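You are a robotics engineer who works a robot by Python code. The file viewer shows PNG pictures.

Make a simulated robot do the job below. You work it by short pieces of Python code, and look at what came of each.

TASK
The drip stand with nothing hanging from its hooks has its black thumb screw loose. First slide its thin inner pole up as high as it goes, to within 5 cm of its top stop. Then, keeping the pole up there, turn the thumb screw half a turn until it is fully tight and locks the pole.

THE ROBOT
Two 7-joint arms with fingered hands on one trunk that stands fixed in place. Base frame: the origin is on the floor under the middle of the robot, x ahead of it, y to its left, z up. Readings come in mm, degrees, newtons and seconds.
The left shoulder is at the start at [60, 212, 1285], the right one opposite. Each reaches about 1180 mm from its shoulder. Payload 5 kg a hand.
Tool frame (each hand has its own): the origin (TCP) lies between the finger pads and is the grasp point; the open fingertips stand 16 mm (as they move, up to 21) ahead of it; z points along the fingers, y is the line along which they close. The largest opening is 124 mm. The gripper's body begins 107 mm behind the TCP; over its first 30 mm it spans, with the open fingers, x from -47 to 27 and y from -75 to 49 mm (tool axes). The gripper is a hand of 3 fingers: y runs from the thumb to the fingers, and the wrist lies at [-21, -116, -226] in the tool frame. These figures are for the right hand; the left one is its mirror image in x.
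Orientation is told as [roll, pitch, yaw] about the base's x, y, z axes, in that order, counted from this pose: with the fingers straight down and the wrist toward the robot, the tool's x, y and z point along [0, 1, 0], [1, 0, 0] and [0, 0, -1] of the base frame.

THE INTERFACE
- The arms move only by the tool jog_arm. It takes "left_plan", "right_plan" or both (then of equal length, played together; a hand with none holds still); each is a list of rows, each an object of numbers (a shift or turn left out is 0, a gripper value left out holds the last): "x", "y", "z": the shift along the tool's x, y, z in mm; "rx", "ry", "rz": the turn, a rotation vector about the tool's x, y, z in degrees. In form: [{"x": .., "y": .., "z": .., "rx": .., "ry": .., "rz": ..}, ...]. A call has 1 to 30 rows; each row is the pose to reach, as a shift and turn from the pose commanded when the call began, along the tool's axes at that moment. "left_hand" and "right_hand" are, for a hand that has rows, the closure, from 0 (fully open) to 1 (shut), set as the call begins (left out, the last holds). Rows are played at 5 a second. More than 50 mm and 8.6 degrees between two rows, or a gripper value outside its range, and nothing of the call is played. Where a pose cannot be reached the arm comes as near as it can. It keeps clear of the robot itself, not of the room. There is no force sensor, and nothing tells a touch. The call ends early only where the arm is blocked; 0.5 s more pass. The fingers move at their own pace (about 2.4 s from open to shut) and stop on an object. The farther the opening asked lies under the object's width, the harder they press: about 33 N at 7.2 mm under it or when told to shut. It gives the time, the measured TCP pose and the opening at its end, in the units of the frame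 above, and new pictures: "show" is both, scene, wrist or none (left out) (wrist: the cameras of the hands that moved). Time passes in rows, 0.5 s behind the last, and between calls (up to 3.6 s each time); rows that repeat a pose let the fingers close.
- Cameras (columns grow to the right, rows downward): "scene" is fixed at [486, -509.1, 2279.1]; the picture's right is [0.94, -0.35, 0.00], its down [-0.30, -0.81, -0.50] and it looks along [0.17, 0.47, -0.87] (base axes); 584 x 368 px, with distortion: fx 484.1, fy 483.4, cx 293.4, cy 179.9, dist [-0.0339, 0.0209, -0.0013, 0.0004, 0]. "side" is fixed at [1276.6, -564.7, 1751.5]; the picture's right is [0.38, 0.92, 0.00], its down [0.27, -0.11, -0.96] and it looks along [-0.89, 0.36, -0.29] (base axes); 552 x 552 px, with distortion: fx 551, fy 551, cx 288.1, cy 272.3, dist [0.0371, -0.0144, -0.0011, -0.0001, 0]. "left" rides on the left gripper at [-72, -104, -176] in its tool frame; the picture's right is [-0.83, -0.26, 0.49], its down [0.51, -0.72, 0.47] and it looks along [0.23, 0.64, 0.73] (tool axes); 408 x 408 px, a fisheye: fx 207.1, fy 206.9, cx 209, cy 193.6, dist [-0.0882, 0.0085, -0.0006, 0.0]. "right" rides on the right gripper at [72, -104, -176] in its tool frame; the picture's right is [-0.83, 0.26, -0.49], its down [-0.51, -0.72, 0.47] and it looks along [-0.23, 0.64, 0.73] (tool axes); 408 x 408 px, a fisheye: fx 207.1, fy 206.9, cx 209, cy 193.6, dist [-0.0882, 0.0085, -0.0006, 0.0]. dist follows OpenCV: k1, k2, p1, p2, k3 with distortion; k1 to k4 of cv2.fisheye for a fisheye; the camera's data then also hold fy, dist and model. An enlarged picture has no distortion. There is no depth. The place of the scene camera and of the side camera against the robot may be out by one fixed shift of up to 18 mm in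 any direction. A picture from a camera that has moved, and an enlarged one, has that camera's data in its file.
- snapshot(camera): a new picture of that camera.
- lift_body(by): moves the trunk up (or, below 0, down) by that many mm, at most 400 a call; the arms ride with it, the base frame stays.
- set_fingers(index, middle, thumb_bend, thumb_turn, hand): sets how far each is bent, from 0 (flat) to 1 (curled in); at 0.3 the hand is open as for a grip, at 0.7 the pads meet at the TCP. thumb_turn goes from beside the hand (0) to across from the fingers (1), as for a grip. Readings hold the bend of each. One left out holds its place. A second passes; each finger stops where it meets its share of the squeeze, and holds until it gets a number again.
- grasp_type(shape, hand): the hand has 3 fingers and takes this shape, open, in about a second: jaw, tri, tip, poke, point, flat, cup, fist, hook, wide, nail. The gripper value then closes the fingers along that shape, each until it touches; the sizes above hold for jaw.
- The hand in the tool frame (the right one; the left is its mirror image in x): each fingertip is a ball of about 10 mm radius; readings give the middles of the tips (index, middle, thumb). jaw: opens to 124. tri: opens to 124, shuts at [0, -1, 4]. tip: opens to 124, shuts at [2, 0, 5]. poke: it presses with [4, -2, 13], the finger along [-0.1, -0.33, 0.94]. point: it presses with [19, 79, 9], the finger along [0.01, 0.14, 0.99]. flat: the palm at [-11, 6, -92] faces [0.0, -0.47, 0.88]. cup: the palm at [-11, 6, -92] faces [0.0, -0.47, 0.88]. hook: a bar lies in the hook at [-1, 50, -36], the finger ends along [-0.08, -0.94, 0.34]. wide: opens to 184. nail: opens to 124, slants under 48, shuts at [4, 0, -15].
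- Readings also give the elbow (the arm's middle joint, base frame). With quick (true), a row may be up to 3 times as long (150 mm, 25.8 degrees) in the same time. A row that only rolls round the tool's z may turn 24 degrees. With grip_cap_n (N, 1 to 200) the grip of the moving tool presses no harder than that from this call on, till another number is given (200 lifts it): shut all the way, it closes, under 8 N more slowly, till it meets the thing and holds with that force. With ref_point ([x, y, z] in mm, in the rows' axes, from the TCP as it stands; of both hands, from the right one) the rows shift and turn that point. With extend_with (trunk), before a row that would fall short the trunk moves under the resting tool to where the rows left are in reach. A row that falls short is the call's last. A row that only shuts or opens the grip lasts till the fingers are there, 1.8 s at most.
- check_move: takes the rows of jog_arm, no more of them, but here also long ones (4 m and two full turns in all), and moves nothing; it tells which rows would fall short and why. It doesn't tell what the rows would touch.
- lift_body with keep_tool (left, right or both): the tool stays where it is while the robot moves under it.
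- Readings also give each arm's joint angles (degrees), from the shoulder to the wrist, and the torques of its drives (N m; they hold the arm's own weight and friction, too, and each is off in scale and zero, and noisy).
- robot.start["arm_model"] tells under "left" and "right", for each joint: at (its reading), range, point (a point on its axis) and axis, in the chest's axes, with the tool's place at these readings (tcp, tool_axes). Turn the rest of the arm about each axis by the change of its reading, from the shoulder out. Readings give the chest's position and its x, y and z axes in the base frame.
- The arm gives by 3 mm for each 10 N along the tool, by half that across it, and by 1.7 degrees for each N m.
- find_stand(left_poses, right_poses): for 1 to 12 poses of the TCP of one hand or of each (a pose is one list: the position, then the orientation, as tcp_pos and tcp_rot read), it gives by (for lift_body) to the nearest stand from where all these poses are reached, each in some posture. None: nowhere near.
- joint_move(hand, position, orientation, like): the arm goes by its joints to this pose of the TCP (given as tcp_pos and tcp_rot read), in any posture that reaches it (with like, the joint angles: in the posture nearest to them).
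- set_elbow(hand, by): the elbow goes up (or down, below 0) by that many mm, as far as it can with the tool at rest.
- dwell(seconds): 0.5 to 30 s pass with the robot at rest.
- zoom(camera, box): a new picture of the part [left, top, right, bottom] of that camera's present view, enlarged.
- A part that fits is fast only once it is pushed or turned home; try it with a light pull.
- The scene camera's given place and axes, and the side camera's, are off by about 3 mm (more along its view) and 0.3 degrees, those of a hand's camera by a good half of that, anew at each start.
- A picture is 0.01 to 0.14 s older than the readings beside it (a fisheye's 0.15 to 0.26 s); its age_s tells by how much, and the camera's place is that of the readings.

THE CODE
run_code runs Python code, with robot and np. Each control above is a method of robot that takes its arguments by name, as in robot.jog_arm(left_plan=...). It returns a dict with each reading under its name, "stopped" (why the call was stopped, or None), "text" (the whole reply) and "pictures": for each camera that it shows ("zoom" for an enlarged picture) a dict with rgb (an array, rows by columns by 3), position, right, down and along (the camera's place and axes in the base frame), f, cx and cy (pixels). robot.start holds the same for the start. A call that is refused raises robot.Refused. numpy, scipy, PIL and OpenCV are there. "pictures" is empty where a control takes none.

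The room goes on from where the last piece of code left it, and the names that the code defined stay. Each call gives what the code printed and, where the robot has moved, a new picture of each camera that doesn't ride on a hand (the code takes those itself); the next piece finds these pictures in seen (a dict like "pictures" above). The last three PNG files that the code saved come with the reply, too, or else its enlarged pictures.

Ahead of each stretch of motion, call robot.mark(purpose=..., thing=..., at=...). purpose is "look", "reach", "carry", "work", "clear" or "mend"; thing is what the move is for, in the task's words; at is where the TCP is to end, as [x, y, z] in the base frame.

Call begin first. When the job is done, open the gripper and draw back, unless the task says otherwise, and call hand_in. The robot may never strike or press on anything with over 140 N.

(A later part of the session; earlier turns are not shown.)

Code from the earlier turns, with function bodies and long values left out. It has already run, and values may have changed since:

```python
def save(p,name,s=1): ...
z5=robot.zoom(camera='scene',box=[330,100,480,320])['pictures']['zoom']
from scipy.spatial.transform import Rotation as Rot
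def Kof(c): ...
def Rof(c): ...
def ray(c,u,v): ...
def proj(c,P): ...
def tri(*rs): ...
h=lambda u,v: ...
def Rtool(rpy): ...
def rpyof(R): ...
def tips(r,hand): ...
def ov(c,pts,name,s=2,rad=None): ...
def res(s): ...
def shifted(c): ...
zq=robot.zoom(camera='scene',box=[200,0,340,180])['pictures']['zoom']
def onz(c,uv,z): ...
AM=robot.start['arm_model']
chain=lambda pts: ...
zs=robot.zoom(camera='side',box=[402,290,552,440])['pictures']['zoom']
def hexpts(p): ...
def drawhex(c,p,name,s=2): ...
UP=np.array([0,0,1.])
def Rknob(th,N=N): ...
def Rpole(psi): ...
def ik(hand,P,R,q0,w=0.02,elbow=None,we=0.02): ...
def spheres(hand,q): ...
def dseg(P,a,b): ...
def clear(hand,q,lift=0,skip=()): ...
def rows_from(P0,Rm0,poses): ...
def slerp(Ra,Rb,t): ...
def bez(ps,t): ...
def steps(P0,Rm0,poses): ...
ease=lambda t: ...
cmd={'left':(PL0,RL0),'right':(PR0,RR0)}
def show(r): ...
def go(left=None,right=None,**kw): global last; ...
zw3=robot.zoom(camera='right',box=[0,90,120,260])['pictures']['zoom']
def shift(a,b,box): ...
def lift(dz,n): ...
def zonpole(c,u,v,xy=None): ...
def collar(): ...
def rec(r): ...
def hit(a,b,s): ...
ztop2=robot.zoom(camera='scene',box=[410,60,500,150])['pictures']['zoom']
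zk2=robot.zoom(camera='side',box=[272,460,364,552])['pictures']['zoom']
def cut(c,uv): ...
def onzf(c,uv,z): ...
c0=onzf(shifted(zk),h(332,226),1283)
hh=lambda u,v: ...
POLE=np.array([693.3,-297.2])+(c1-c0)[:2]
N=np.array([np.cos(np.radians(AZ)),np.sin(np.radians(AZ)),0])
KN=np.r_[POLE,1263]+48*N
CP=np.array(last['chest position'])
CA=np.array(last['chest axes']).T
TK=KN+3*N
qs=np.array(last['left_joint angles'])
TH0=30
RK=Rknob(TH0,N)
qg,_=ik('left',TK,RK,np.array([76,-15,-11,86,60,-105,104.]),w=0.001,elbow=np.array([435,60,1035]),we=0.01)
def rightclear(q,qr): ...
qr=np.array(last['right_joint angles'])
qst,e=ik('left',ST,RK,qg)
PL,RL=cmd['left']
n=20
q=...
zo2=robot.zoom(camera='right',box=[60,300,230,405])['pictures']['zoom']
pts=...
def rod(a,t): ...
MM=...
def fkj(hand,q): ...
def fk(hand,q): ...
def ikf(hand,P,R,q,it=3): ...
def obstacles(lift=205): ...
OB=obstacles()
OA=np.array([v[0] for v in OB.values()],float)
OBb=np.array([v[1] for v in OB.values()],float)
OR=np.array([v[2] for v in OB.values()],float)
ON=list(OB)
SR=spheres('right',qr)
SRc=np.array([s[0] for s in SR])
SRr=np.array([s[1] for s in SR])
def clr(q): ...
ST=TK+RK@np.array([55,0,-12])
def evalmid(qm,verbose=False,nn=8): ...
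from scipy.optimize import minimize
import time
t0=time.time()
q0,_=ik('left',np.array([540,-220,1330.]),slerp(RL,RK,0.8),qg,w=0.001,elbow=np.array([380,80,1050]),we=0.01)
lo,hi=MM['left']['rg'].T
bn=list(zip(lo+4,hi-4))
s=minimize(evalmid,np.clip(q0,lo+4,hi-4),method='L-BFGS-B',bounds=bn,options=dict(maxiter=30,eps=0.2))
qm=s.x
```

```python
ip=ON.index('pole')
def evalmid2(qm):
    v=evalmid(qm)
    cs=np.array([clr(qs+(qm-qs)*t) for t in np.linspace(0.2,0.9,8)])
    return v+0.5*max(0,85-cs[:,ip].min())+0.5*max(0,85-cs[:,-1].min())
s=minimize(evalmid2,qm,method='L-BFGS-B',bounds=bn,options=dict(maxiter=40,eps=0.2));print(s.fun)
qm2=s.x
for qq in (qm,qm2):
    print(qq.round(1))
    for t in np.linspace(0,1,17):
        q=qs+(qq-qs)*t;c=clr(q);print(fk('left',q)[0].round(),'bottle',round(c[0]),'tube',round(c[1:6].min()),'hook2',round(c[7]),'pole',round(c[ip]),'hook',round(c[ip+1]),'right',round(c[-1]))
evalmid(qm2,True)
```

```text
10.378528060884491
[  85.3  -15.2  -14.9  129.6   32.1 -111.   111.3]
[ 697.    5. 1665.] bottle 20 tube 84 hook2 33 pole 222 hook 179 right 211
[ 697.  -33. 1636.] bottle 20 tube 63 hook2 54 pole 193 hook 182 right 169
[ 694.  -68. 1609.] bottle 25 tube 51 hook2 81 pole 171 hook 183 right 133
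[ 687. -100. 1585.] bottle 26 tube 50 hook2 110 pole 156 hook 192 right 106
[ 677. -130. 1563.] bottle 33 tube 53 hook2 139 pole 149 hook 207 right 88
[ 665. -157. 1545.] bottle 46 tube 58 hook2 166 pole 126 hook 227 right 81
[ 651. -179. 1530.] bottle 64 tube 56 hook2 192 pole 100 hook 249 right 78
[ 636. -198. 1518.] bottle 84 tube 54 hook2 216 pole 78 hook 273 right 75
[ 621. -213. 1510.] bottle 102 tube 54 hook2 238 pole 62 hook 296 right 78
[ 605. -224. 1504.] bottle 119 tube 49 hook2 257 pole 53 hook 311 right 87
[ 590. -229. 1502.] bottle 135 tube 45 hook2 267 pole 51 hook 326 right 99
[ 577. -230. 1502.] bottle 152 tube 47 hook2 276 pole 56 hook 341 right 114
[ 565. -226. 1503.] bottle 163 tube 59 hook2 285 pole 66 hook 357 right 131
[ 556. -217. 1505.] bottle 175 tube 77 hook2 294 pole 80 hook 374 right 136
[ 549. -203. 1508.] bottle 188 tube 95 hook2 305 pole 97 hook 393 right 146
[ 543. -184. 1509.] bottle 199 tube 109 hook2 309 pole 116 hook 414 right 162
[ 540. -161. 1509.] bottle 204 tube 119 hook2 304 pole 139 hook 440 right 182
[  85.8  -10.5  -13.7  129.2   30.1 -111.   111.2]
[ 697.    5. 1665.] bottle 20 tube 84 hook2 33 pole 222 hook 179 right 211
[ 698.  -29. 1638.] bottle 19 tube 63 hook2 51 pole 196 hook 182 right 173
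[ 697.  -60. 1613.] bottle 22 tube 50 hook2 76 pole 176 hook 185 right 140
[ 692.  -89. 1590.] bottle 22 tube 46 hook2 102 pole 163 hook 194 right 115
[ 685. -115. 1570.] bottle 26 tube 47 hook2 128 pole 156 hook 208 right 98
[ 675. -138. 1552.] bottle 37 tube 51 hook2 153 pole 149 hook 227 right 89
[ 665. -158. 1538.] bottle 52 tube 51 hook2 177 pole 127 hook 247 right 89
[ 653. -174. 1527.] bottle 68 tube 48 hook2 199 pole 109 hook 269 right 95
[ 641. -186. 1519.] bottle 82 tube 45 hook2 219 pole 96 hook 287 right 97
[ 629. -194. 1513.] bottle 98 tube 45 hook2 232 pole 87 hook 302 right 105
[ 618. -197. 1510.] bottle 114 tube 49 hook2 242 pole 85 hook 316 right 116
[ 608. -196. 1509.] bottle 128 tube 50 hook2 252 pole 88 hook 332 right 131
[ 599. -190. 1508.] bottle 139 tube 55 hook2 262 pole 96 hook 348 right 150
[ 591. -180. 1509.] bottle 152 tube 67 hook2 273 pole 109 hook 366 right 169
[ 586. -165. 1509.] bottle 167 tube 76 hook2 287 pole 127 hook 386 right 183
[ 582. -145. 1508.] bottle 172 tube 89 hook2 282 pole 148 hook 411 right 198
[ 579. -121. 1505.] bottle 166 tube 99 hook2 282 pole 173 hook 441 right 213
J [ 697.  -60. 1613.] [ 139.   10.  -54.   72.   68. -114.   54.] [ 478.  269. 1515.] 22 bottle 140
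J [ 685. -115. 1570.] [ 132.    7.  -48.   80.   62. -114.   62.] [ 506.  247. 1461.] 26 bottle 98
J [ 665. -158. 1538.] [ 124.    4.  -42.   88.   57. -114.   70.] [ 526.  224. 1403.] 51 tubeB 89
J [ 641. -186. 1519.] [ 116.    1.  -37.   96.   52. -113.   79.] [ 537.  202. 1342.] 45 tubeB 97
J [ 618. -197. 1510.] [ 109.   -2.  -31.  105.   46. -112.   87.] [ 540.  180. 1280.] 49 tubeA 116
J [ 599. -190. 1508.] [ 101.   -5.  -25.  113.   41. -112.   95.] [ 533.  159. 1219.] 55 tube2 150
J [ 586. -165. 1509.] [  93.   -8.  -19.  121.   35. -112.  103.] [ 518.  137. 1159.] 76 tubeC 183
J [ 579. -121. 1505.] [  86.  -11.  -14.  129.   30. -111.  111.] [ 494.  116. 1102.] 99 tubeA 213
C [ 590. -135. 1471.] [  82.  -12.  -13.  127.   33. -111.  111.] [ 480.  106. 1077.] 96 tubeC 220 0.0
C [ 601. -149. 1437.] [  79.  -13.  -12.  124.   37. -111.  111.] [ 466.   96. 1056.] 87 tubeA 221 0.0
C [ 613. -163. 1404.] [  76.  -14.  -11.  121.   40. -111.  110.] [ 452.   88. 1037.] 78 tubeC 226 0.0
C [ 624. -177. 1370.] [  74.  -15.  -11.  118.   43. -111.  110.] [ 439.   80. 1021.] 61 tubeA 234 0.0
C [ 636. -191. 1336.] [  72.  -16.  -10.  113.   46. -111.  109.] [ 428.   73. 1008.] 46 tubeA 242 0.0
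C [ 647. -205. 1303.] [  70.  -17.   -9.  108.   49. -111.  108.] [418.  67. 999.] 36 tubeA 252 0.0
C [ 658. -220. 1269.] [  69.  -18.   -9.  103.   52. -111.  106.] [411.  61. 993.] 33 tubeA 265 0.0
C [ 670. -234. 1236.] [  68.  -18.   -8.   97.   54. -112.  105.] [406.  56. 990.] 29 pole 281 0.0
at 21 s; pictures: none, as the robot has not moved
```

```python
Pm,Rm,_=fk('left',qm2);print(Pm,rpyof(Rm))
robot.mark(purpose='reach',thing='black thumb screw',at=TK.tolist())
r=robot.joint_move(hand='left',position=Pm.round(1).tolist(),orientation=rpyof(Rm).round(2).tolist(),like=qm2.round(1).tolist())
last=r;show(r)
cmd['left']=(Pm,Rm)
ztop3=robot.zoom(camera='scene',box=[410,60,500,150])['pictures']['zoom']
TOPBOX=(238,157,320,222)
print(shift(ztop2,ztop3,TOPBOX),collar()[0])
c=robot.snapshot(camera='left')['pictures']['left'];ov(c,[KN,[655,122,1313],[680,164,1586]],'a.png',2)
```

```text
[ 578.56924153 -120.59877669 1504.68260371] [-83.7596933   14.6758552   12.28577427]
t 24.6 stopped None
left [577.9, -120.5, 1504.5] [-84.3, 14.5, 12.4] open 123.5 q [148.0, 43.4, -90.0, 129.3, 55.6, -46.6, 172.1] 
   tq [25.0, -1.88, 9.0, -11.85, -2.07, 0.82, -0.95] elbow [364.2, 514.9, 1498.0] tips [[-8.2, 71.6, 4.2], [16.3, 72.5, 4.7], [0.2, -71.8, 1.1]]
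right [684.6, -310.5, 1684.3] [89.9, 0.3, -45.1] open 9.1 q [102.1, 46.1, -12.2, 113.3, 48.1, -84.8, 114.5] 
   tq [32.59, 3.5, 9.92, 1.27, -1.04, 2.79, -0.33] elbow [395.3, -551.4, 1253.5] tips [[10.3, 15.1, 5.1], [-16.0, 15.5, 3.7], [-7.8, -12.7, 2.0]]
chest [41.1, -1.3, 1291.0] [0.9203, 0.0001, -0.3912]
(-6, 5, 0.96) ((-12, 4, 0.96), (-11, 0, 0.93))
at 25 s; pictures: scene, side, a.png
```

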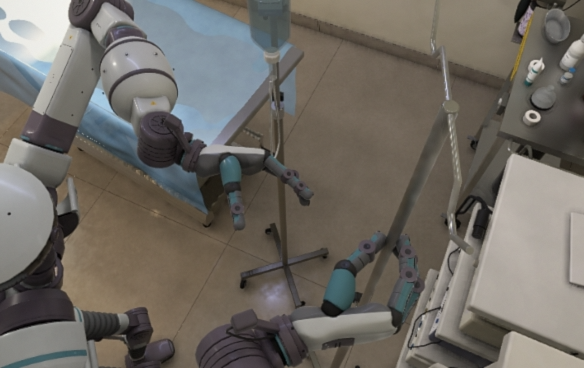

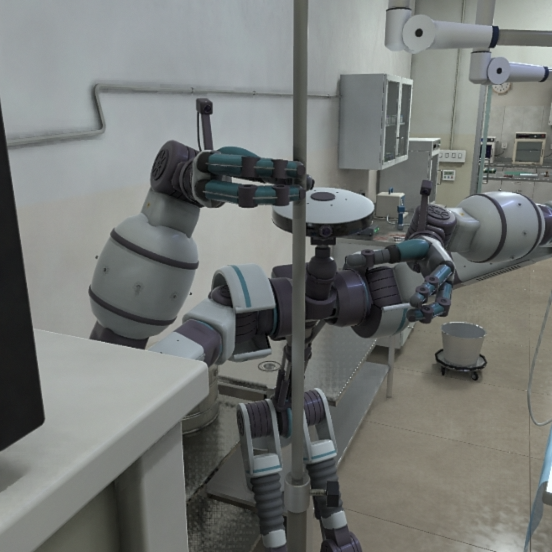

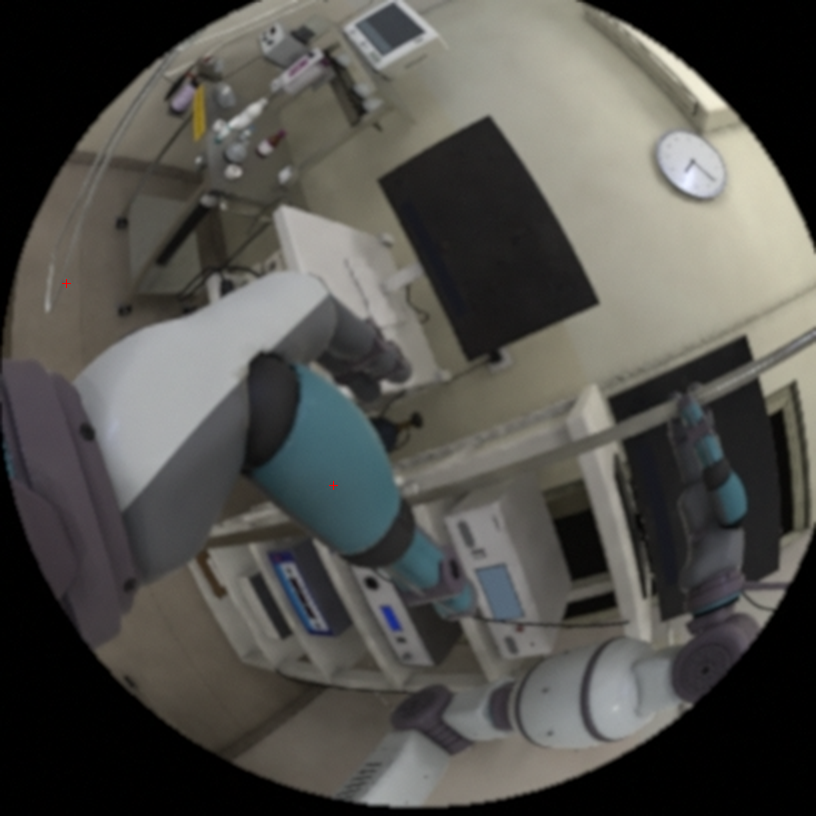

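```python
print(r['text'][-700:]);print([k for k in r.keys()])
zq2=robot.zoom(camera='scene',box=[200,0,340,180])['pictures']['zoom'];save(zq2,'a.png',2)
print('other stand',shift(zq,zq2,(285,255,325,335)),shift(zq,zq2,(275,95,297,132)))
z5c=robot.zoom(camera='scene',box=[330,100,480,320])['pictures']['zoom'];print(shift(z5,z5c,(10,200,165,356)))
qn=np.array(last['left_joint angles']);CP=np.array(last['chest position']);CA=np.array(last['chest axes']).T
print(dict(zip(ON+['right'],clr(qn).round())))
# swivel of the elbow with the tool at rest
Pn,Rn,_=fk('left',qn);q=np.clip(qn,lo,hi)
def swivel(q,P,R,sgn,step=4):
    p,r_,pts,ax=fkj('left',q);J=np.vstack([np.cross(ax,p-pts).T,200*ax.T]);nv=np.linalg.svd(J)[2][-1]
    if nv@sgn<0: nv=-nv
    q2,e=ikf('left',P,R,q+step*nv);return q2,nv,e
sg=qm2-qn
for i in range(45):
    q,sg,e=swivel(q,Pn,Rn,sg)
    c=clr(q)
    if i%2==0: print(q.round(),fk('left',q)[2][3].round(),round(e,1),round(c.min()),(ON+['right'])[c.argmin()])
```

```text
, -90.0, 129.3, 55.6, -46.6, 172.1]
left_joint torques: [25.0, -1.88, 9.0, -11.85, -2.07, 0.82, -0.95]
left_elbow: [364.2, 514.9, 1498.0]
right_tcp_pos: [684.6, -310.5, 1684.3]
right_tcp_rot: [89.9, 0.3, -45.1]
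right_opening: 9.1
right_shape: jaw
right_bend: [0.67, 0.67, 0.67, 1.0]
right_fingertips: [[10.3, 15.1, 5.1], [-16.0, 15.5, 3.7], [-7.8, -12.7, 2.0]]
right_joint angles: [102.1, 46.1, -12.2, 113.3, 48.1, -84.8, 114.5]
right_joint torques: [32.59, 3.5, 9.92, 1.27, -1.04, 2.79, -0.33]
right_elbow: [395.3, -551.4, 1253.5]
trunk travel left (down, up): [-475.0, 88.0]
chest position: [41.1, -1.3, 1291.0]
chest axes: [[0.9203, 0.0001, -0.3912], [0.0, 1.0, 0.0003], [0.3912, -0.0003, 0.9203]]
['stopped', 'text', 'clock', 'left_tcp_pos', 'left_tcp_rot', 'left_opening', 'left_shape', 'left_bend', 'left_fingertips', 'left_joint angles', 'left_joint torques', 'left_elbow', 'right_tcp_pos', 'right_tcp_rot', 'right_opening', 'right_shape', 'right_bend', 'right_fingertips', 'right_joint angles', 'right_joint torques', 'right_elbow', 'trunk travel left (down, up)', 'chest position', 'chest axes', 'pictures']
other stand (0, 0, 0.94) (0, 0, 0.89)
(0, 0, 0.91)
{'bottle': np.float64(168.0), 'neck': np.float64(161.0), 'tubeA': np.float64(149.0), 'tubeB': np.float64(145.0), 'tubeC': np.float64(210.0), 'tube2': np.float64(276.0), 'pole2': np.float64(227.0), 'hook2': np.float64(285.0), 'pole': np.float64(172.0), 'hook': np.float64(442.0), 'right': np.float64(213.0)}
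[146.  43. -87. 129.  56. -48. 171.] [ 372.  513. 1486.] 0.0 145 tubeB
[141.  43. -82. 129.  56. -51. 168.] [ 387.  511. 1463.] 0.0 145 tubeB
[136.  42. -77. 129.  56. -54. 165.] [ 402.  507. 1440.] 0.0 145 tubeB
[132.  42. -72. 129.  56. -57. 163.] [ 416.  502. 1416.] 0.0 145 tubeB
[127.  40. -67. 129.  56. -61. 160.] [ 431.  494. 1392.] 0.0 145 tubeB
[123.  39. -62. 129.  56. -64. 158.] [ 444.  484. 1367.] 0.0 145 tubeB
[119.  37. -57. 129.  55. -67. 155.] [ 457.  472. 1342.] 0.0 145 tubeB
[115.  34. -53. 129.  54. -71. 153.] [ 470.  457. 1316.] 0.0 141 tubeB
[111.  32. -48. 129.  53. -75. 150.] [ 481.  439. 1290.] 0.0 134 tubeB
[107.  29. -44. 129.  52. -78. 147.] [ 491.  418. 1264.] 0.0 126 tubeA
[104.  25. -40. 129.  51. -82. 144.] [ 500.  394. 1239.] 0.0 119 tubeA
[101.  22. -36. 129.  49. -86. 141.] [ 507.  368. 1215.] 0.0 112 tubeA
[ 98.  18. -33. 129.  48. -90. 137.] [ 512.  339. 1192.] 0.0 107 tubeA
[ 95.  14. -29. 129.  46. -93. 134.] [ 515.  308. 1171.] 0.0 102 tubeA
[ 93.  10. -26. 129.  43. -97. 130.] [ 516.  275. 1152.] 0.0 95 tubeA
[  91.    5.  -23.  129.   41. -100.  126.] [ 515.  241. 1135.] 0.0 90 tubeA
[  89.    1.  -20.  129.   38. -103.  122.] [ 511.  206. 1122.] 0.0 89 tubeA
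[  88.   -4.  -18.  129.   35. -106.  118.] [ 505.  170. 1111.] 0.0 91 tubeA
[  86.   -8.  -15.  129.   32. -109.  114.] [ 498.  135. 1103.] 0.0 97 tubeA
[  85.  -12.  -13.  129.   28. -112.  109.] [ 488.  101. 1098.] 0.0 105 tubeA
[  84.  -17.  -11.  129.   25. -114.  105.] [ 477.   67. 1096.] 0.0 116 tubeA
[  84.  -20.   -9.  129.   22. -115.  101.] [ 468.   43. 1096.] 0.1 125 tubeA
[  84.  -20.   -9.  129.   22. -115.  101.] [ 468.   43. 1096.] 0.5 125 tubeA
at 25 s; pictures: a.png
```

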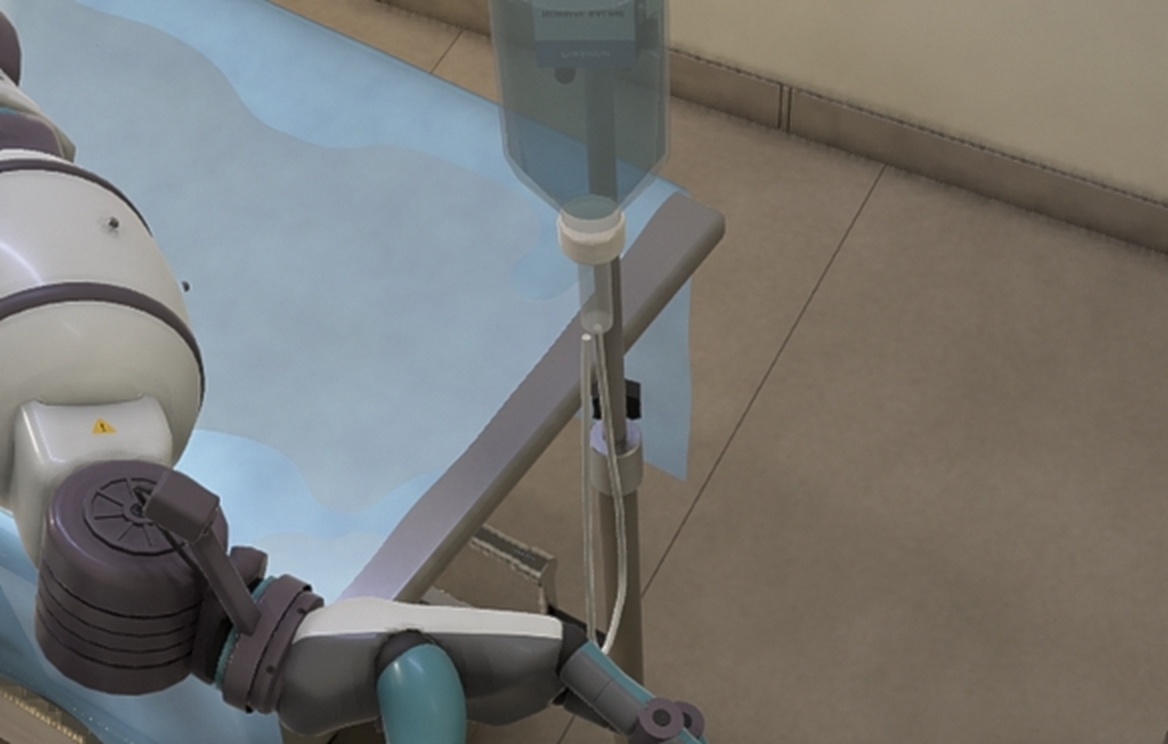

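```python
robot.mark(purpose='reach',thing='black thumb screw (lower the elbow to pass the other stand)',at=TK.tolist())
r=robot.set_elbow(hand='left',by=-400);last=r;show(r)
qn=np.array(last['left_joint angles']);CP=np.array(last['chest position']);CA=np.array(last['chest axes']).T
ztop3=robot.zoom(camera='scene',box=[410,60,500,150])['pictures']['zoom']
print(shift(ztop2,ztop3,TOPBOX),collar()[0])
print(r['text'][:200])
```

```text
t 28.6 stopped None
left [579.7, -121.1, 1503.4] [-83.7, 14.9, 12.2] open 123.5 q [85.5, -11.5, -13.0, 129.0, 29.4, -111.4, 110.1] 
   tq [32.14, -1.53, -2.35, -1.77, -1.03, 2.11, -0.93] elbow [489.5, 108.2, 1101.5] tips [[-8.2, 71.6, 4.2], [16.3, 72.5, 4.7], [0.2, -71.8, 1.1]]
right [684.6, -310.2, 1684.4] [89.9, 0.4, -45.1] open 9.1 q [102.1, 46.4, -12.5, 113.3, 48.2, -84.6, 114.8] 
   tq [32.38, 4.58, 10.52, 0.56, -0.79, 2.62, -0.44] elbow [395.3, -554.5, 1257.1] tips [[10.3, 15.1, 5.1], [-16.0, 15.5, 3.7], [-7.8, -12.7, 2.0]]
chest [40.7, -1.4, 1291.3] [0.9206, 0.0003, -0.3905]
(-6, 6, 0.94) ((-12, 4, 0.96), (-11, 0, 0.93))
clock: 28.6
left_tcp_pos: [579.7, -121.1, 1503.4]
left_tcp_rot: [-83.7, 14.9, 12.2]
left_opening: 123.5
left_shape: jaw
left_bend: [0.3, 0.3, 0.3, 0.97]
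left_fingertips: [[-8.2, 71.6, 4.2], [16.3, 72.
at 29 s; pictures: scene, side, 091_zoom.png, 092_zoom.png
```

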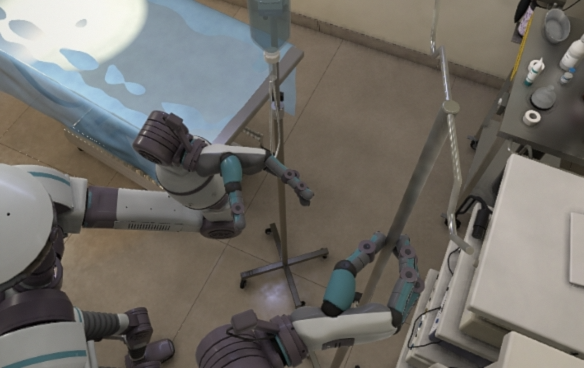

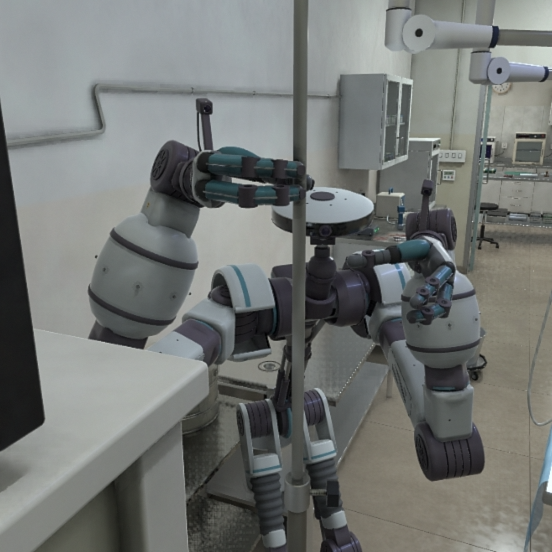

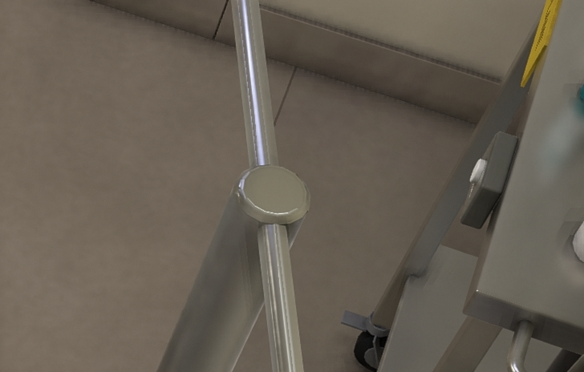

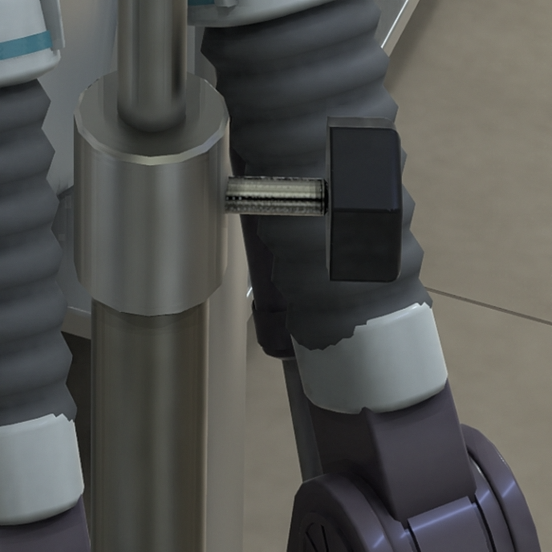

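```python
zk3=robot.zoom(camera='side',box=[272,460,364,552])['pictures']['zoom']
sh=shift(zk2,zk3,(75,105,227,320));print(sh)
c2=onzf(shifted(zk3),np.array(h(298,226))+sh[:2],1283);POLE=np.array([693.3,-297.2])+(c2-c0)[:2];print(POLE)
KN=np.r_[POLE,1263]+48*N
OFF=np.array([3,0,4.])
def kpose(th,extra=(0,0,0)):
    R=Rknob(th,N);return (KN-R@OFF+R@np.array(extra,float),R)
STp=kpose(30,(45,0,-10))
Pm,Rm=cmd['left'];n=12
pathL=[(bez([Pm,[600,-180,1400],STp[0]+RK@np.array([45,-10,-5]),STp[0]],ease(i/n)),slerp(Rm,RK,ease(i/n))) for i in range(1,n+1)]
print(steps(Pm,Rm,pathL))
rest=[kpose(30,(22,0,-4)),kpose(30)]+[kpose(t) for t in range(45,226,15)]
q=qn.copy()
for P,R in pathL+rest:
    q,e=ikf('left',P,R,q,5);c=clr(q);print(P.round(),q.round(),fk('left',q)[2][3].round(),round(e,1),'tube',round(c[:6].min()),'pole',round(c[ip]),'right',round(c[-1]))
print(robot.check_move(left_plan=rows_from(Pm,Rm,pathL+rest))['text'])
```

```text
(3, -2, 0.97)
[ 687.3071009  -309.79055532]
(np.float64(39.81320738293891), np.float64(5.725968822372748))
[ 582. -130. 1488.] [  84.  -12.  -13.  128.   30. -111.  110.] [ 483.  102. 1088.] 0.0 tube 103 pole 162 right 218
[ 587. -141. 1464.] [  81.  -13.  -13.  128.   32. -111.  110.] [ 473.   96. 1070.] 0.0 tube 105 pole 148 right 215
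[ 594. -154. 1435.] [  78.  -14.  -13.  126.   34. -110.  110.] [ 459.   89. 1048.] 0.0 tube 101 pole 131 right 214
[ 602. -167. 1401.] [  75.  -14.  -13.  124.   36. -109.  109.] [ 443.   84. 1025.] 0.0 tube 98 pole 114 right 218
[ 612. -181. 1364.] [  71.  -15.  -13.  122.   38. -109.  108.] [ 426.   79. 1005.] 0.0 tube 86 pole 97 right 226
[ 623. -193. 1329.] [  69.  -16.  -13.  119.   41. -108.  107.] [412.  75. 988.] 0.0 tube 76 pole 80 right 234
[ 634. -205. 1297.] [  67.  -16.  -12.  115.   43. -108.  106.] [401.  71. 978.] 0.0 tube 60 pole 66 right 245
[ 645. -215. 1272.] [  66.  -17.  -11.  110.   46. -108.  105.] [396.  67. 974.] 0.0 tube 48 pole 53 right 257
[ 656. -223. 1254.] [  66.  -17.  -10.  106.   48. -109.  104.] [397.  63. 976.] 0.0 tube 44 pole 43 right 267
[ 665. -230. 1245.] [  67.  -18.   -9.  101.   51. -109.  104.] [401.  60. 982.] 0.0 tube 43 pole 35 right 274
[ 673. -235. 1241.] [  68.  -18.   -8.   97.   52. -110.  104.] [407.  56. 991.] 0.0 tube 43 pole 30 right 278
[ 679. -238. 1242.] [  70.  -19.   -7.   94.   54. -111.  104.] [ 413.   53. 1000.] 0.0 tube 43 pole 27 right 280
[ 695. -252. 1254.] [  72.  -19.   -7.   91.   53. -110.  104.] [ 424.   49. 1017.] 0.0 tube 49 pole 23 right 276
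[ 711. -263. 1264.] [  75.  -20.   -7.   87.   53. -109.  103.] [ 434.   45. 1035.] 0.0 tube 55 pole 27 right 274
[ 710. -263. 1265.] [  71.  -19.   -8.   91.   52. -100.   91.] [ 419.   51. 1009.] 0.0 tube 52 pole 36 right 274
[ 710. -263. 1266.] [ 67. -18.  -9.  94.  53. -91.  78.] [401.  54. 985.] 0.0 tube 57 pole 45 right 275
[ 709. -263. 1266.] [ 64. -18.  -9.  96.  56. -83.  64.] [383.  54. 966.] 0.0 tube 65 pole 50 right 281
[ 708. -262. 1266.] [ 61. -19.  -9.  95.  61. -75.  48.] [367.  51. 952.] 0.0 tube 75 pole 53 right 288
[ 708. -262. 1266.] [ 60. -19.  -8.  93.  69. -69.  30.] [357.  47. 945.] 0.0 tube 89 pole 51 right 298
[ 707. -262. 1266.] [ 59. -20.  -6.  90.  79. -66.  10.] [352.  40. 944.] 0.0 tube 106 pole 45 right 309
[ 707. -261. 1265.] [ 60. -22.  -4.  85.  89. -67. -11.] [355.  31. 952.] 0.0 tube 124 pole 37 right 306
[ 706. -261. 1264.] [ 62. -23.  -2.  79.  98. -72. -30.] [365.  23. 966.] 0.0 tube 139 pole 28 right 294
[ 706. -261. 1264.] [ 66. -23.  -1.  72. 106. -78. -48.] [383.  23. 984.] 0.0 tube 146 pole 20 right 283
[ 706. -261. 1263.] [ 70. -23.  -1.  64. 113. -86. -64.] [ 406.   27. 1008.] 0.0 tube 152 pole 17 right 273
[ 706. -261. 1262.] [ 75. -23.   1.  56. 116. -95. -79.] [ 429.   27. 1039.] 0.0 tube 147 pole 20 right 266
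[ 706. -261. 1262.] [  80.  -22.    1.   49.  117. -105.  -95.] [ 451.   30. 1074.] 0.0 tube 139 pole 28 right 262
[ 707. -261. 1261.] [  86.  -22.    0.   41.  116. -113. -110.] [ 471.   35. 1112.] 0.0 tube 123 pole 37 right 263
every row is in reach
left fingertips at the last pose, as now bent (base frame): [[653.0, -242.0, 1305.0], [668.0, -250.0, 1323.0], [752.0, -284.0, 1210.0]]
at 29 s; pictures: scene, side, 094_zoom.png
```

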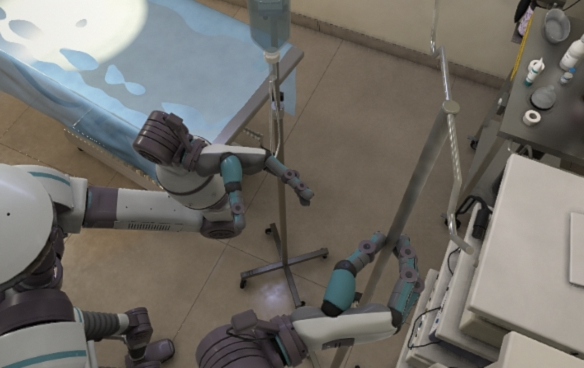

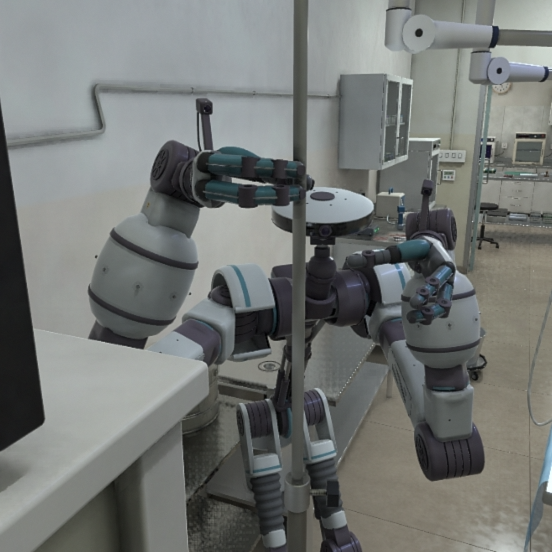

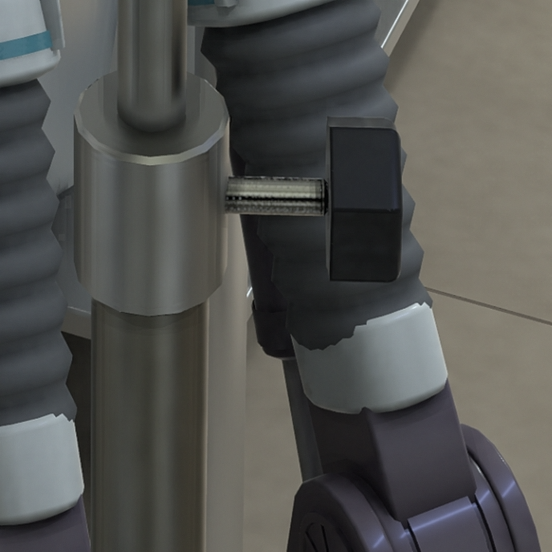

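```python
robot.mark(purpose='reach',thing='black thumb screw',at=kpose(30)[0].tolist())
r=go(left=pathL,left_hand=0.45,show='wrist');show(r);print(STp[0],rpyof(STp[1]))
c=r['pictures']['left'];u,v=proj(c,KN)[0];print(u,v)
zkl=robot.zoom(camera='left',box=[int(u-45),int(v-45),int(u+45),int(v+45)])['pictures']['zoom']
drawhex(zkl,[*POLE,1263,66,0,18.5,40,56],'a.png')
zk4=robot.zoom(camera='side',box=[272,432,392,552])['pictures']['zoom'];ov(shifted(zk4),list(tips(r,'left'))+[KN],'b.png',2,10)
save(c,'c.png',2)
ztop3=robot.zoom(camera='scene',box=[410,60,500,150])['pictures']['zoom'];print(shift(ztop2,ztop3,TOPBOX))
```

```text
t 31.3 stopped None
left [679.3, -238.2, 1243.6] [-90.2, 60.0, -24.1] open 69.0 q [83.2, 11.6, -41.1, 94.6, 86.7, -77.6, 116.2] 
   tq [38.92, -0.06, 8.59, 7.34, -0.19, 1.81, -0.92] elbow [483.4, 284.0, 1072.4] tips [[-8.4, 43.8, 5.1], [14.5, 44.7, 5.4], [0.4, -44.3, 4.1]]
right [684.7, -310.2, 1684.4] [89.9, 0.4, -45.1] open 9.1 q [102.2, 46.4, -12.5, 113.3, 48.3, -84.7, 114.8] 
   tq [31.77, 4.71, 10.01, 0.66, -0.9, 2.71, -0.47] elbow [395.3, -554.5, 1257.1] tips [[10.3, 15.1, 5.1], [-16.0, 15.5, 3.7], [-7.8, -12.7, 2.0]]
chest [41.3, -1.1, 1290.9] [0.9202, 0.0001, -0.3915]
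[ 679.29632267 -238.35647779 1242.        ] [-90.  60. -24.]
246.32308876143043 222.0139873920676
(-6, 5, 0.96)
at 31 s; pictures: scene, side, a.png, b.png, c.png
```

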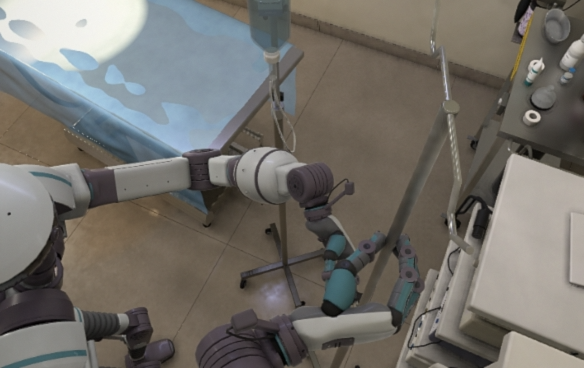

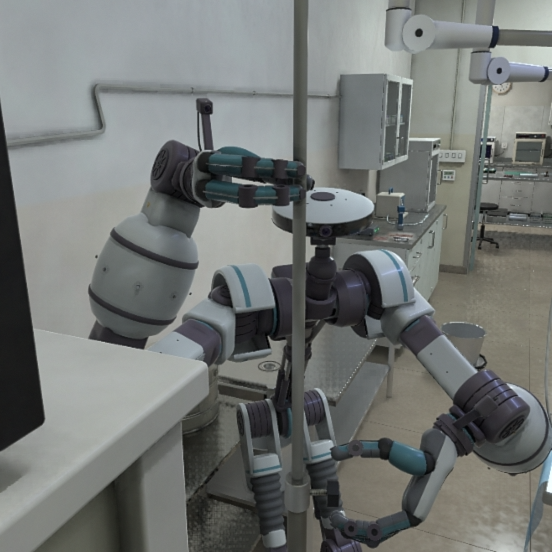

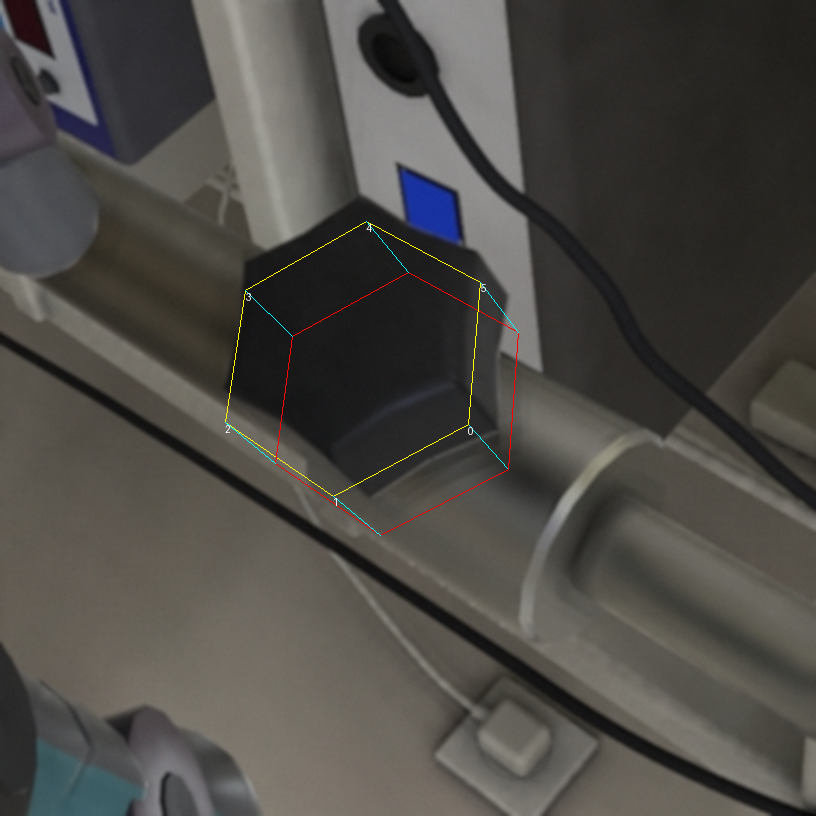

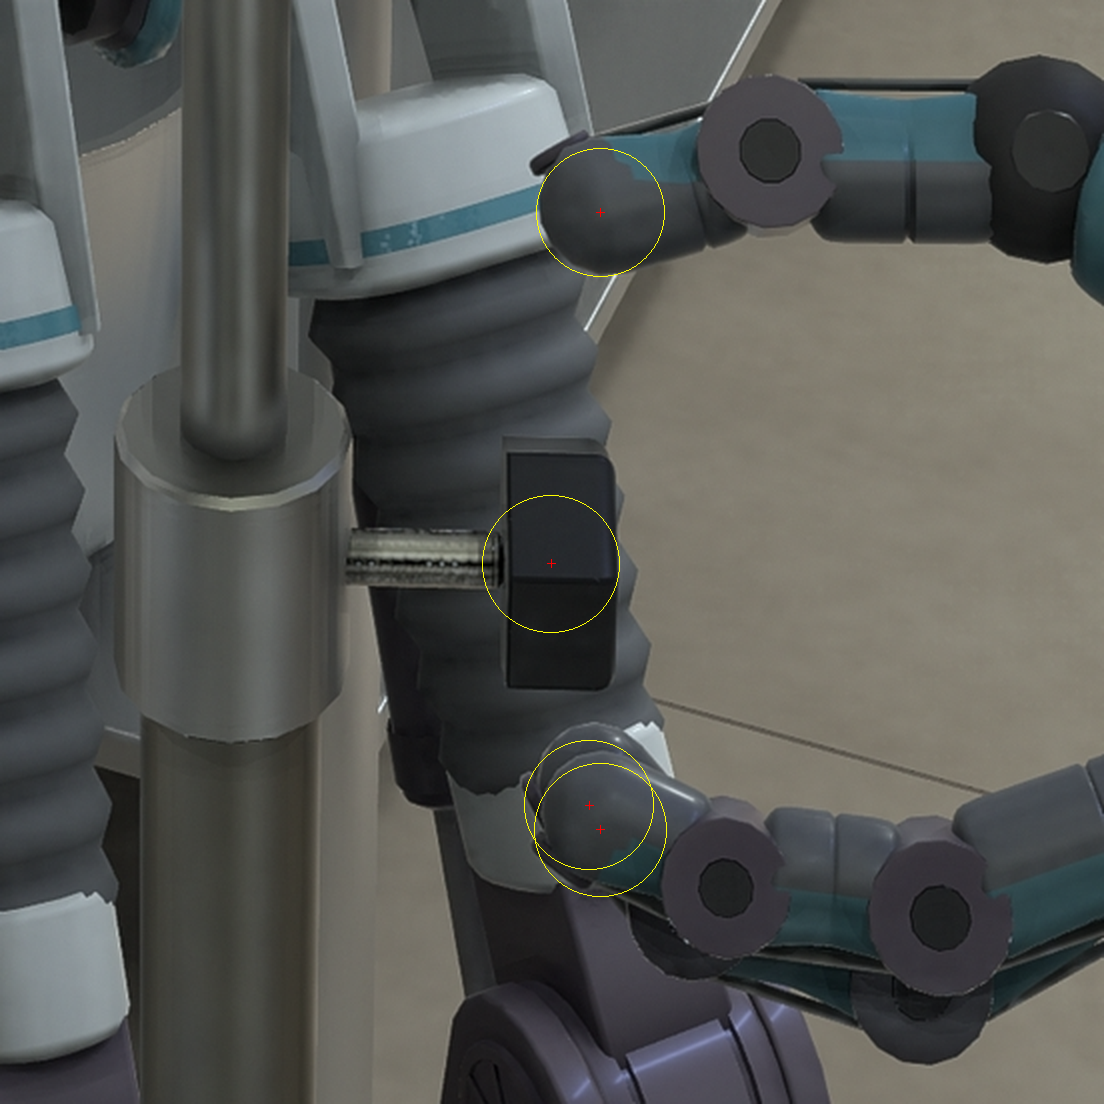

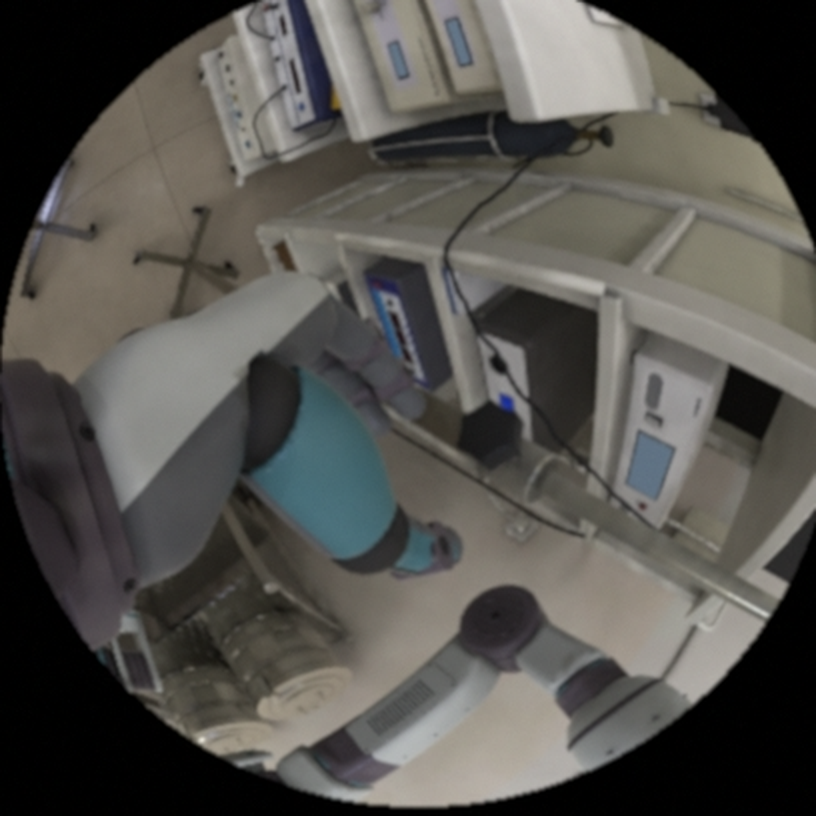

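```python
zq3=robot.zoom(camera='scene',box=[200,0,340,180])['pictures']['zoom'];save(zq3,'a.png',2)
print('bottle neck',shift(zq2,zq3,(275,95,315,132)),'collar',shift(zq2,zq3,(295,210,325,248)))
z5c=robot.zoom(camera='scene',box=[330,100,480,320])['pictures']['zoom'];print('base',shift(z5,z5c,(10,235,100,320)))
qn=np.array(last['left_joint angles']);CP=np.array(last['chest position']);CA=np.array(last['chest axes']).T
print(dict(zip(ON+['right'],clr(qn).round())))
Pn,Rn,_=fk('left',qn);q=qn.copy();sg=qg-qn
for i in range(20):
    q,sg,e=swivel(q,Pn,Rn,sg)
    c=clr(q);print(q.round(),fk('left',q)[2][3].round(),round(e,1),round(c[:6].min()))
zs2=robot.zoom(camera='side',box=[402,340,552,490])['pictures']['zoom'];save(zs2,'b.png',2)
```

```text
bottle neck (0, 0, 1.0) collar (0, 19, 0.61)
base (0, 0, 1.0)
{'bottle': np.float64(245.0), 'neck': np.float64(201.0), 'tubeA': np.float64(-11.0), 'tubeB': np.float64(92.0), 'tubeC': np.float64(-30.0), 'tube2': np.float64(-36.0), 'pole2': np.float64(93.0), 'hook2': np.float64(459.0), 'pole': np.float64(26.0), 'hook': np.float64(555.0), 'right': np.float64(280.0)}
[ 82.  10. -39.  95.  85. -80. 116.] [ 481.  272. 1062.] 0.0 -30
[ 81.   9. -37.  95.  83. -82. 116.] [ 477.  261. 1053.] 0.0 -25
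[ 80.   7. -35.  95.  81. -84. 116.] [ 474.  248. 1044.] 0.0 -19
[ 78.   5. -33.  95.  80. -86. 115.] [ 470.  236. 1037.] 0.0 -14
[ 77.   4. -30.  95.  78. -88. 115.] [ 467.  223. 1030.] 0.0 -10
[ 76.   2. -28.  95.  76. -90. 114.] [ 463.  209. 1023.] 0.0 -5
[ 76.   0. -26.  95.  74. -92. 114.] [ 459.  196. 1017.] 0.0 -1
[ 75.  -2. -24.  95.  72. -94. 113.] [ 454.  182. 1012.] 0.0 4
[ 74.  -3. -23.  95.  70. -96. 112.] [ 450.  168. 1008.] 0.0 8
[ 73.  -5. -21.  95.  69. -98. 112.] [ 446.  154. 1004.] 0.0 13
[  72.   -7.  -19.   95.   67. -100.  111.] [ 441.  139. 1001.] 0.0 17
[  72.   -9.  -17.   95.   65. -102.  110.] [437. 125. 999.] 0.0 21
[  71.  -11.  -15.   95.   63. -104.  109.] [432. 110. 998.] 0.0 26
[  71.  -13.  -13.   95.   60. -106.  108.] [427.  96. 997.] 0.0 30
[  70.  -15.  -11.   95.   58. -108.  107.] [422.  82. 997.] 0.0 34
[  70.  -17.   -9.   95.   56. -110.  106.] [418.  68. 998.] 0.0 38
[  70.  -19.   -8.   95.   54. -111.  104.] [413.  54. 999.] 0.0 43
[  70.  -20.   -6.   95.   52. -113.  103.] [ 408.   41. 1001.] 0.0 46
[  69.  -22.   -4.   95.   50. -114.  102.] [ 404.   27. 1004.] 0.0 50
[  69.  -23.   -3.   95.   49. -115.  101.] [ 402.   22. 1005.] 0.2 52
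at 31 s; pictures: a.png, b.png
```

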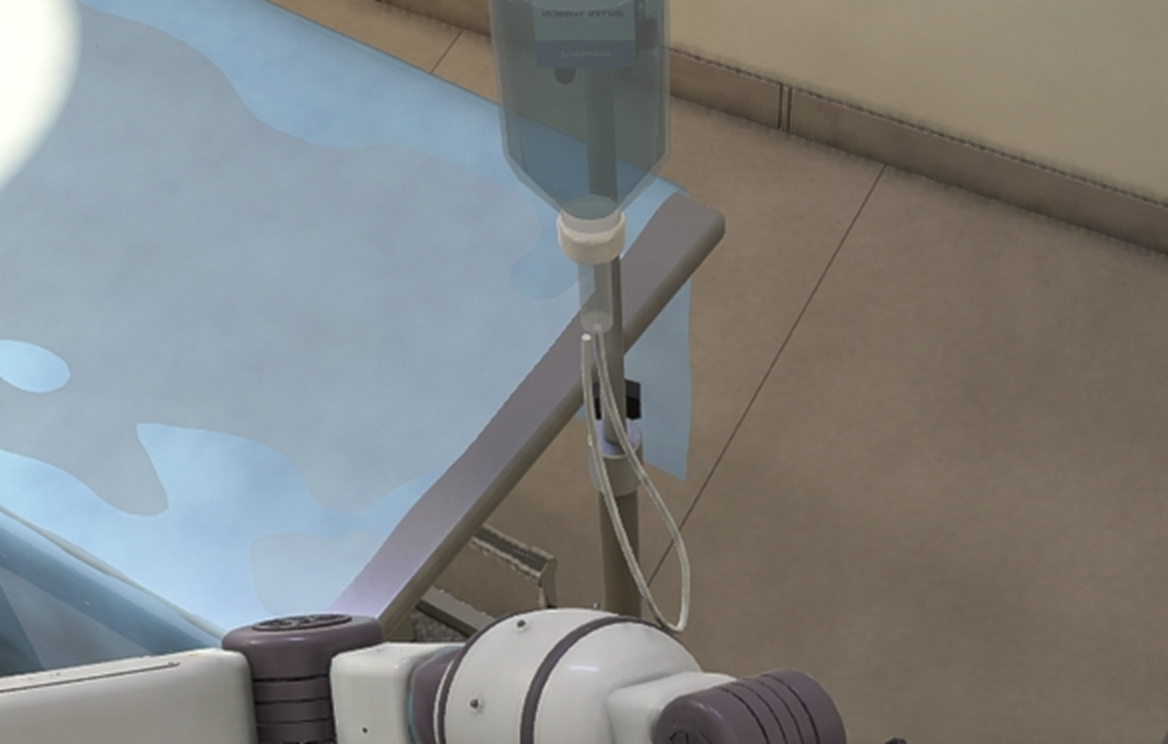

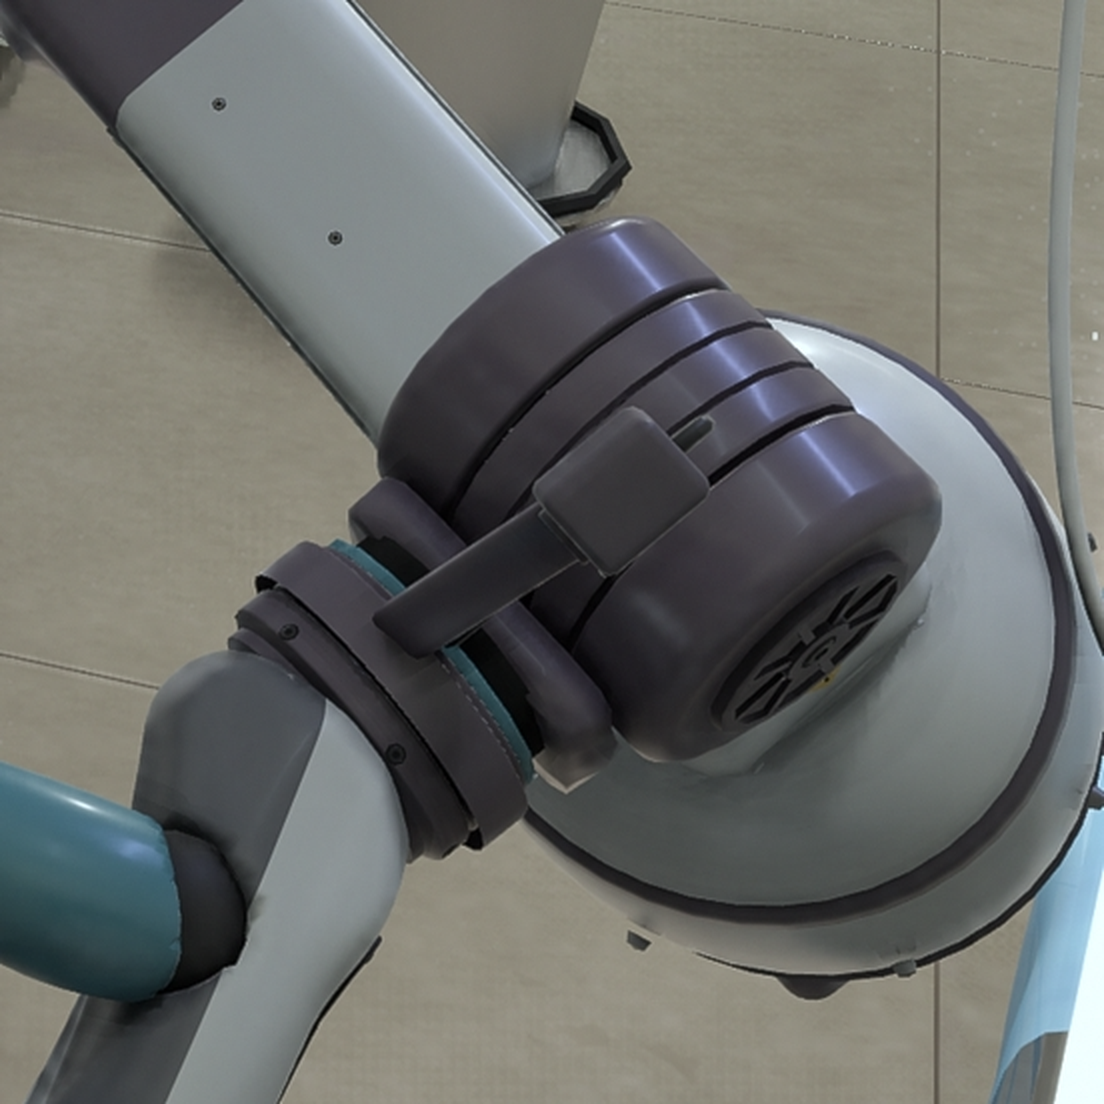

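```python
robot.mark(purpose='mend',thing="take the left forearm off the other stand's tube",at=STp[0].tolist())
r=robot.set_elbow(hand='left',by=-70);last=r;show(r)
qn=np.array(last['left_joint angles']);print(dict(zip(ON+['right'],clr(qn).round())))
zkl=robot.zoom(camera='left',box=[int(u-45),int(v-45),int(u+45),int(v+45)])['pictures']['zoom']
drawhex(zkl,[*POLE,1263,66,0,18.5,40,56],'a.png')
zk4=robot.zoom(camera='side',box=[272,432,392,552])['pictures']['zoom'];ov(shifted(zk4),list(tips(r,'left'))+[KN],'b.png',2,10)
zq3=robot.zoom(camera='scene',box=[200,0,340,180])['pictures']['zoom'];save(zq3,'c.png',1.5)
```

```text
t 32.8 stopped None
left [678.9, -238.7, 1243.5] [-90.0, 60.0, -23.9] open 69.0 q [72.9, -5.7, -20.3, 94.7, 68.0, -98.5, 111.5] 
   tq [36.95, -3.67, -0.03, 9.72, 0.01, 1.59, -0.92] elbow [446.8, 151.9, 1003.0] tips [[-8.4, 43.8, 5.1], [14.5, 44.7, 5.4], [0.4, -44.3, 4.1]]
right [684.6, -310.2, 1684.5] [89.9, 0.4, -45.1] open 9.1 q [102.1, 46.4, -12.5, 113.3, 48.2, -84.6, 114.9] 
   tq [32.31, 3.95, 9.79, 0.19, -1.12, 2.59, -0.36] elbow [395.3, -554.5, 1257.1] tips [[10.3, 15.1, 5.1], [-16.0, 15.5, 3.7], [-7.8, -12.7, 2.0]]
chest [40.9, -1.2, 1291.3] [0.9206, 0.0001, -0.3906]
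{'bottle': np.float64(246.0), 'neck': np.float64(202.0), 'tubeA': np.float64(32.0), 'tubeB': np.float64(104.0), 'tubeC': np.float64(14.0), 'tube2': np.float64(21.0), 'pole2': np.float64(162.0), 'hook2': np.float64(460.0), 'pole': np.float64(26.0), 'hook': np.float64(555.0), 'right': np.float64(280.0)}
at 34 s; pictures: scene, side, a.png, b.png, c.png
```

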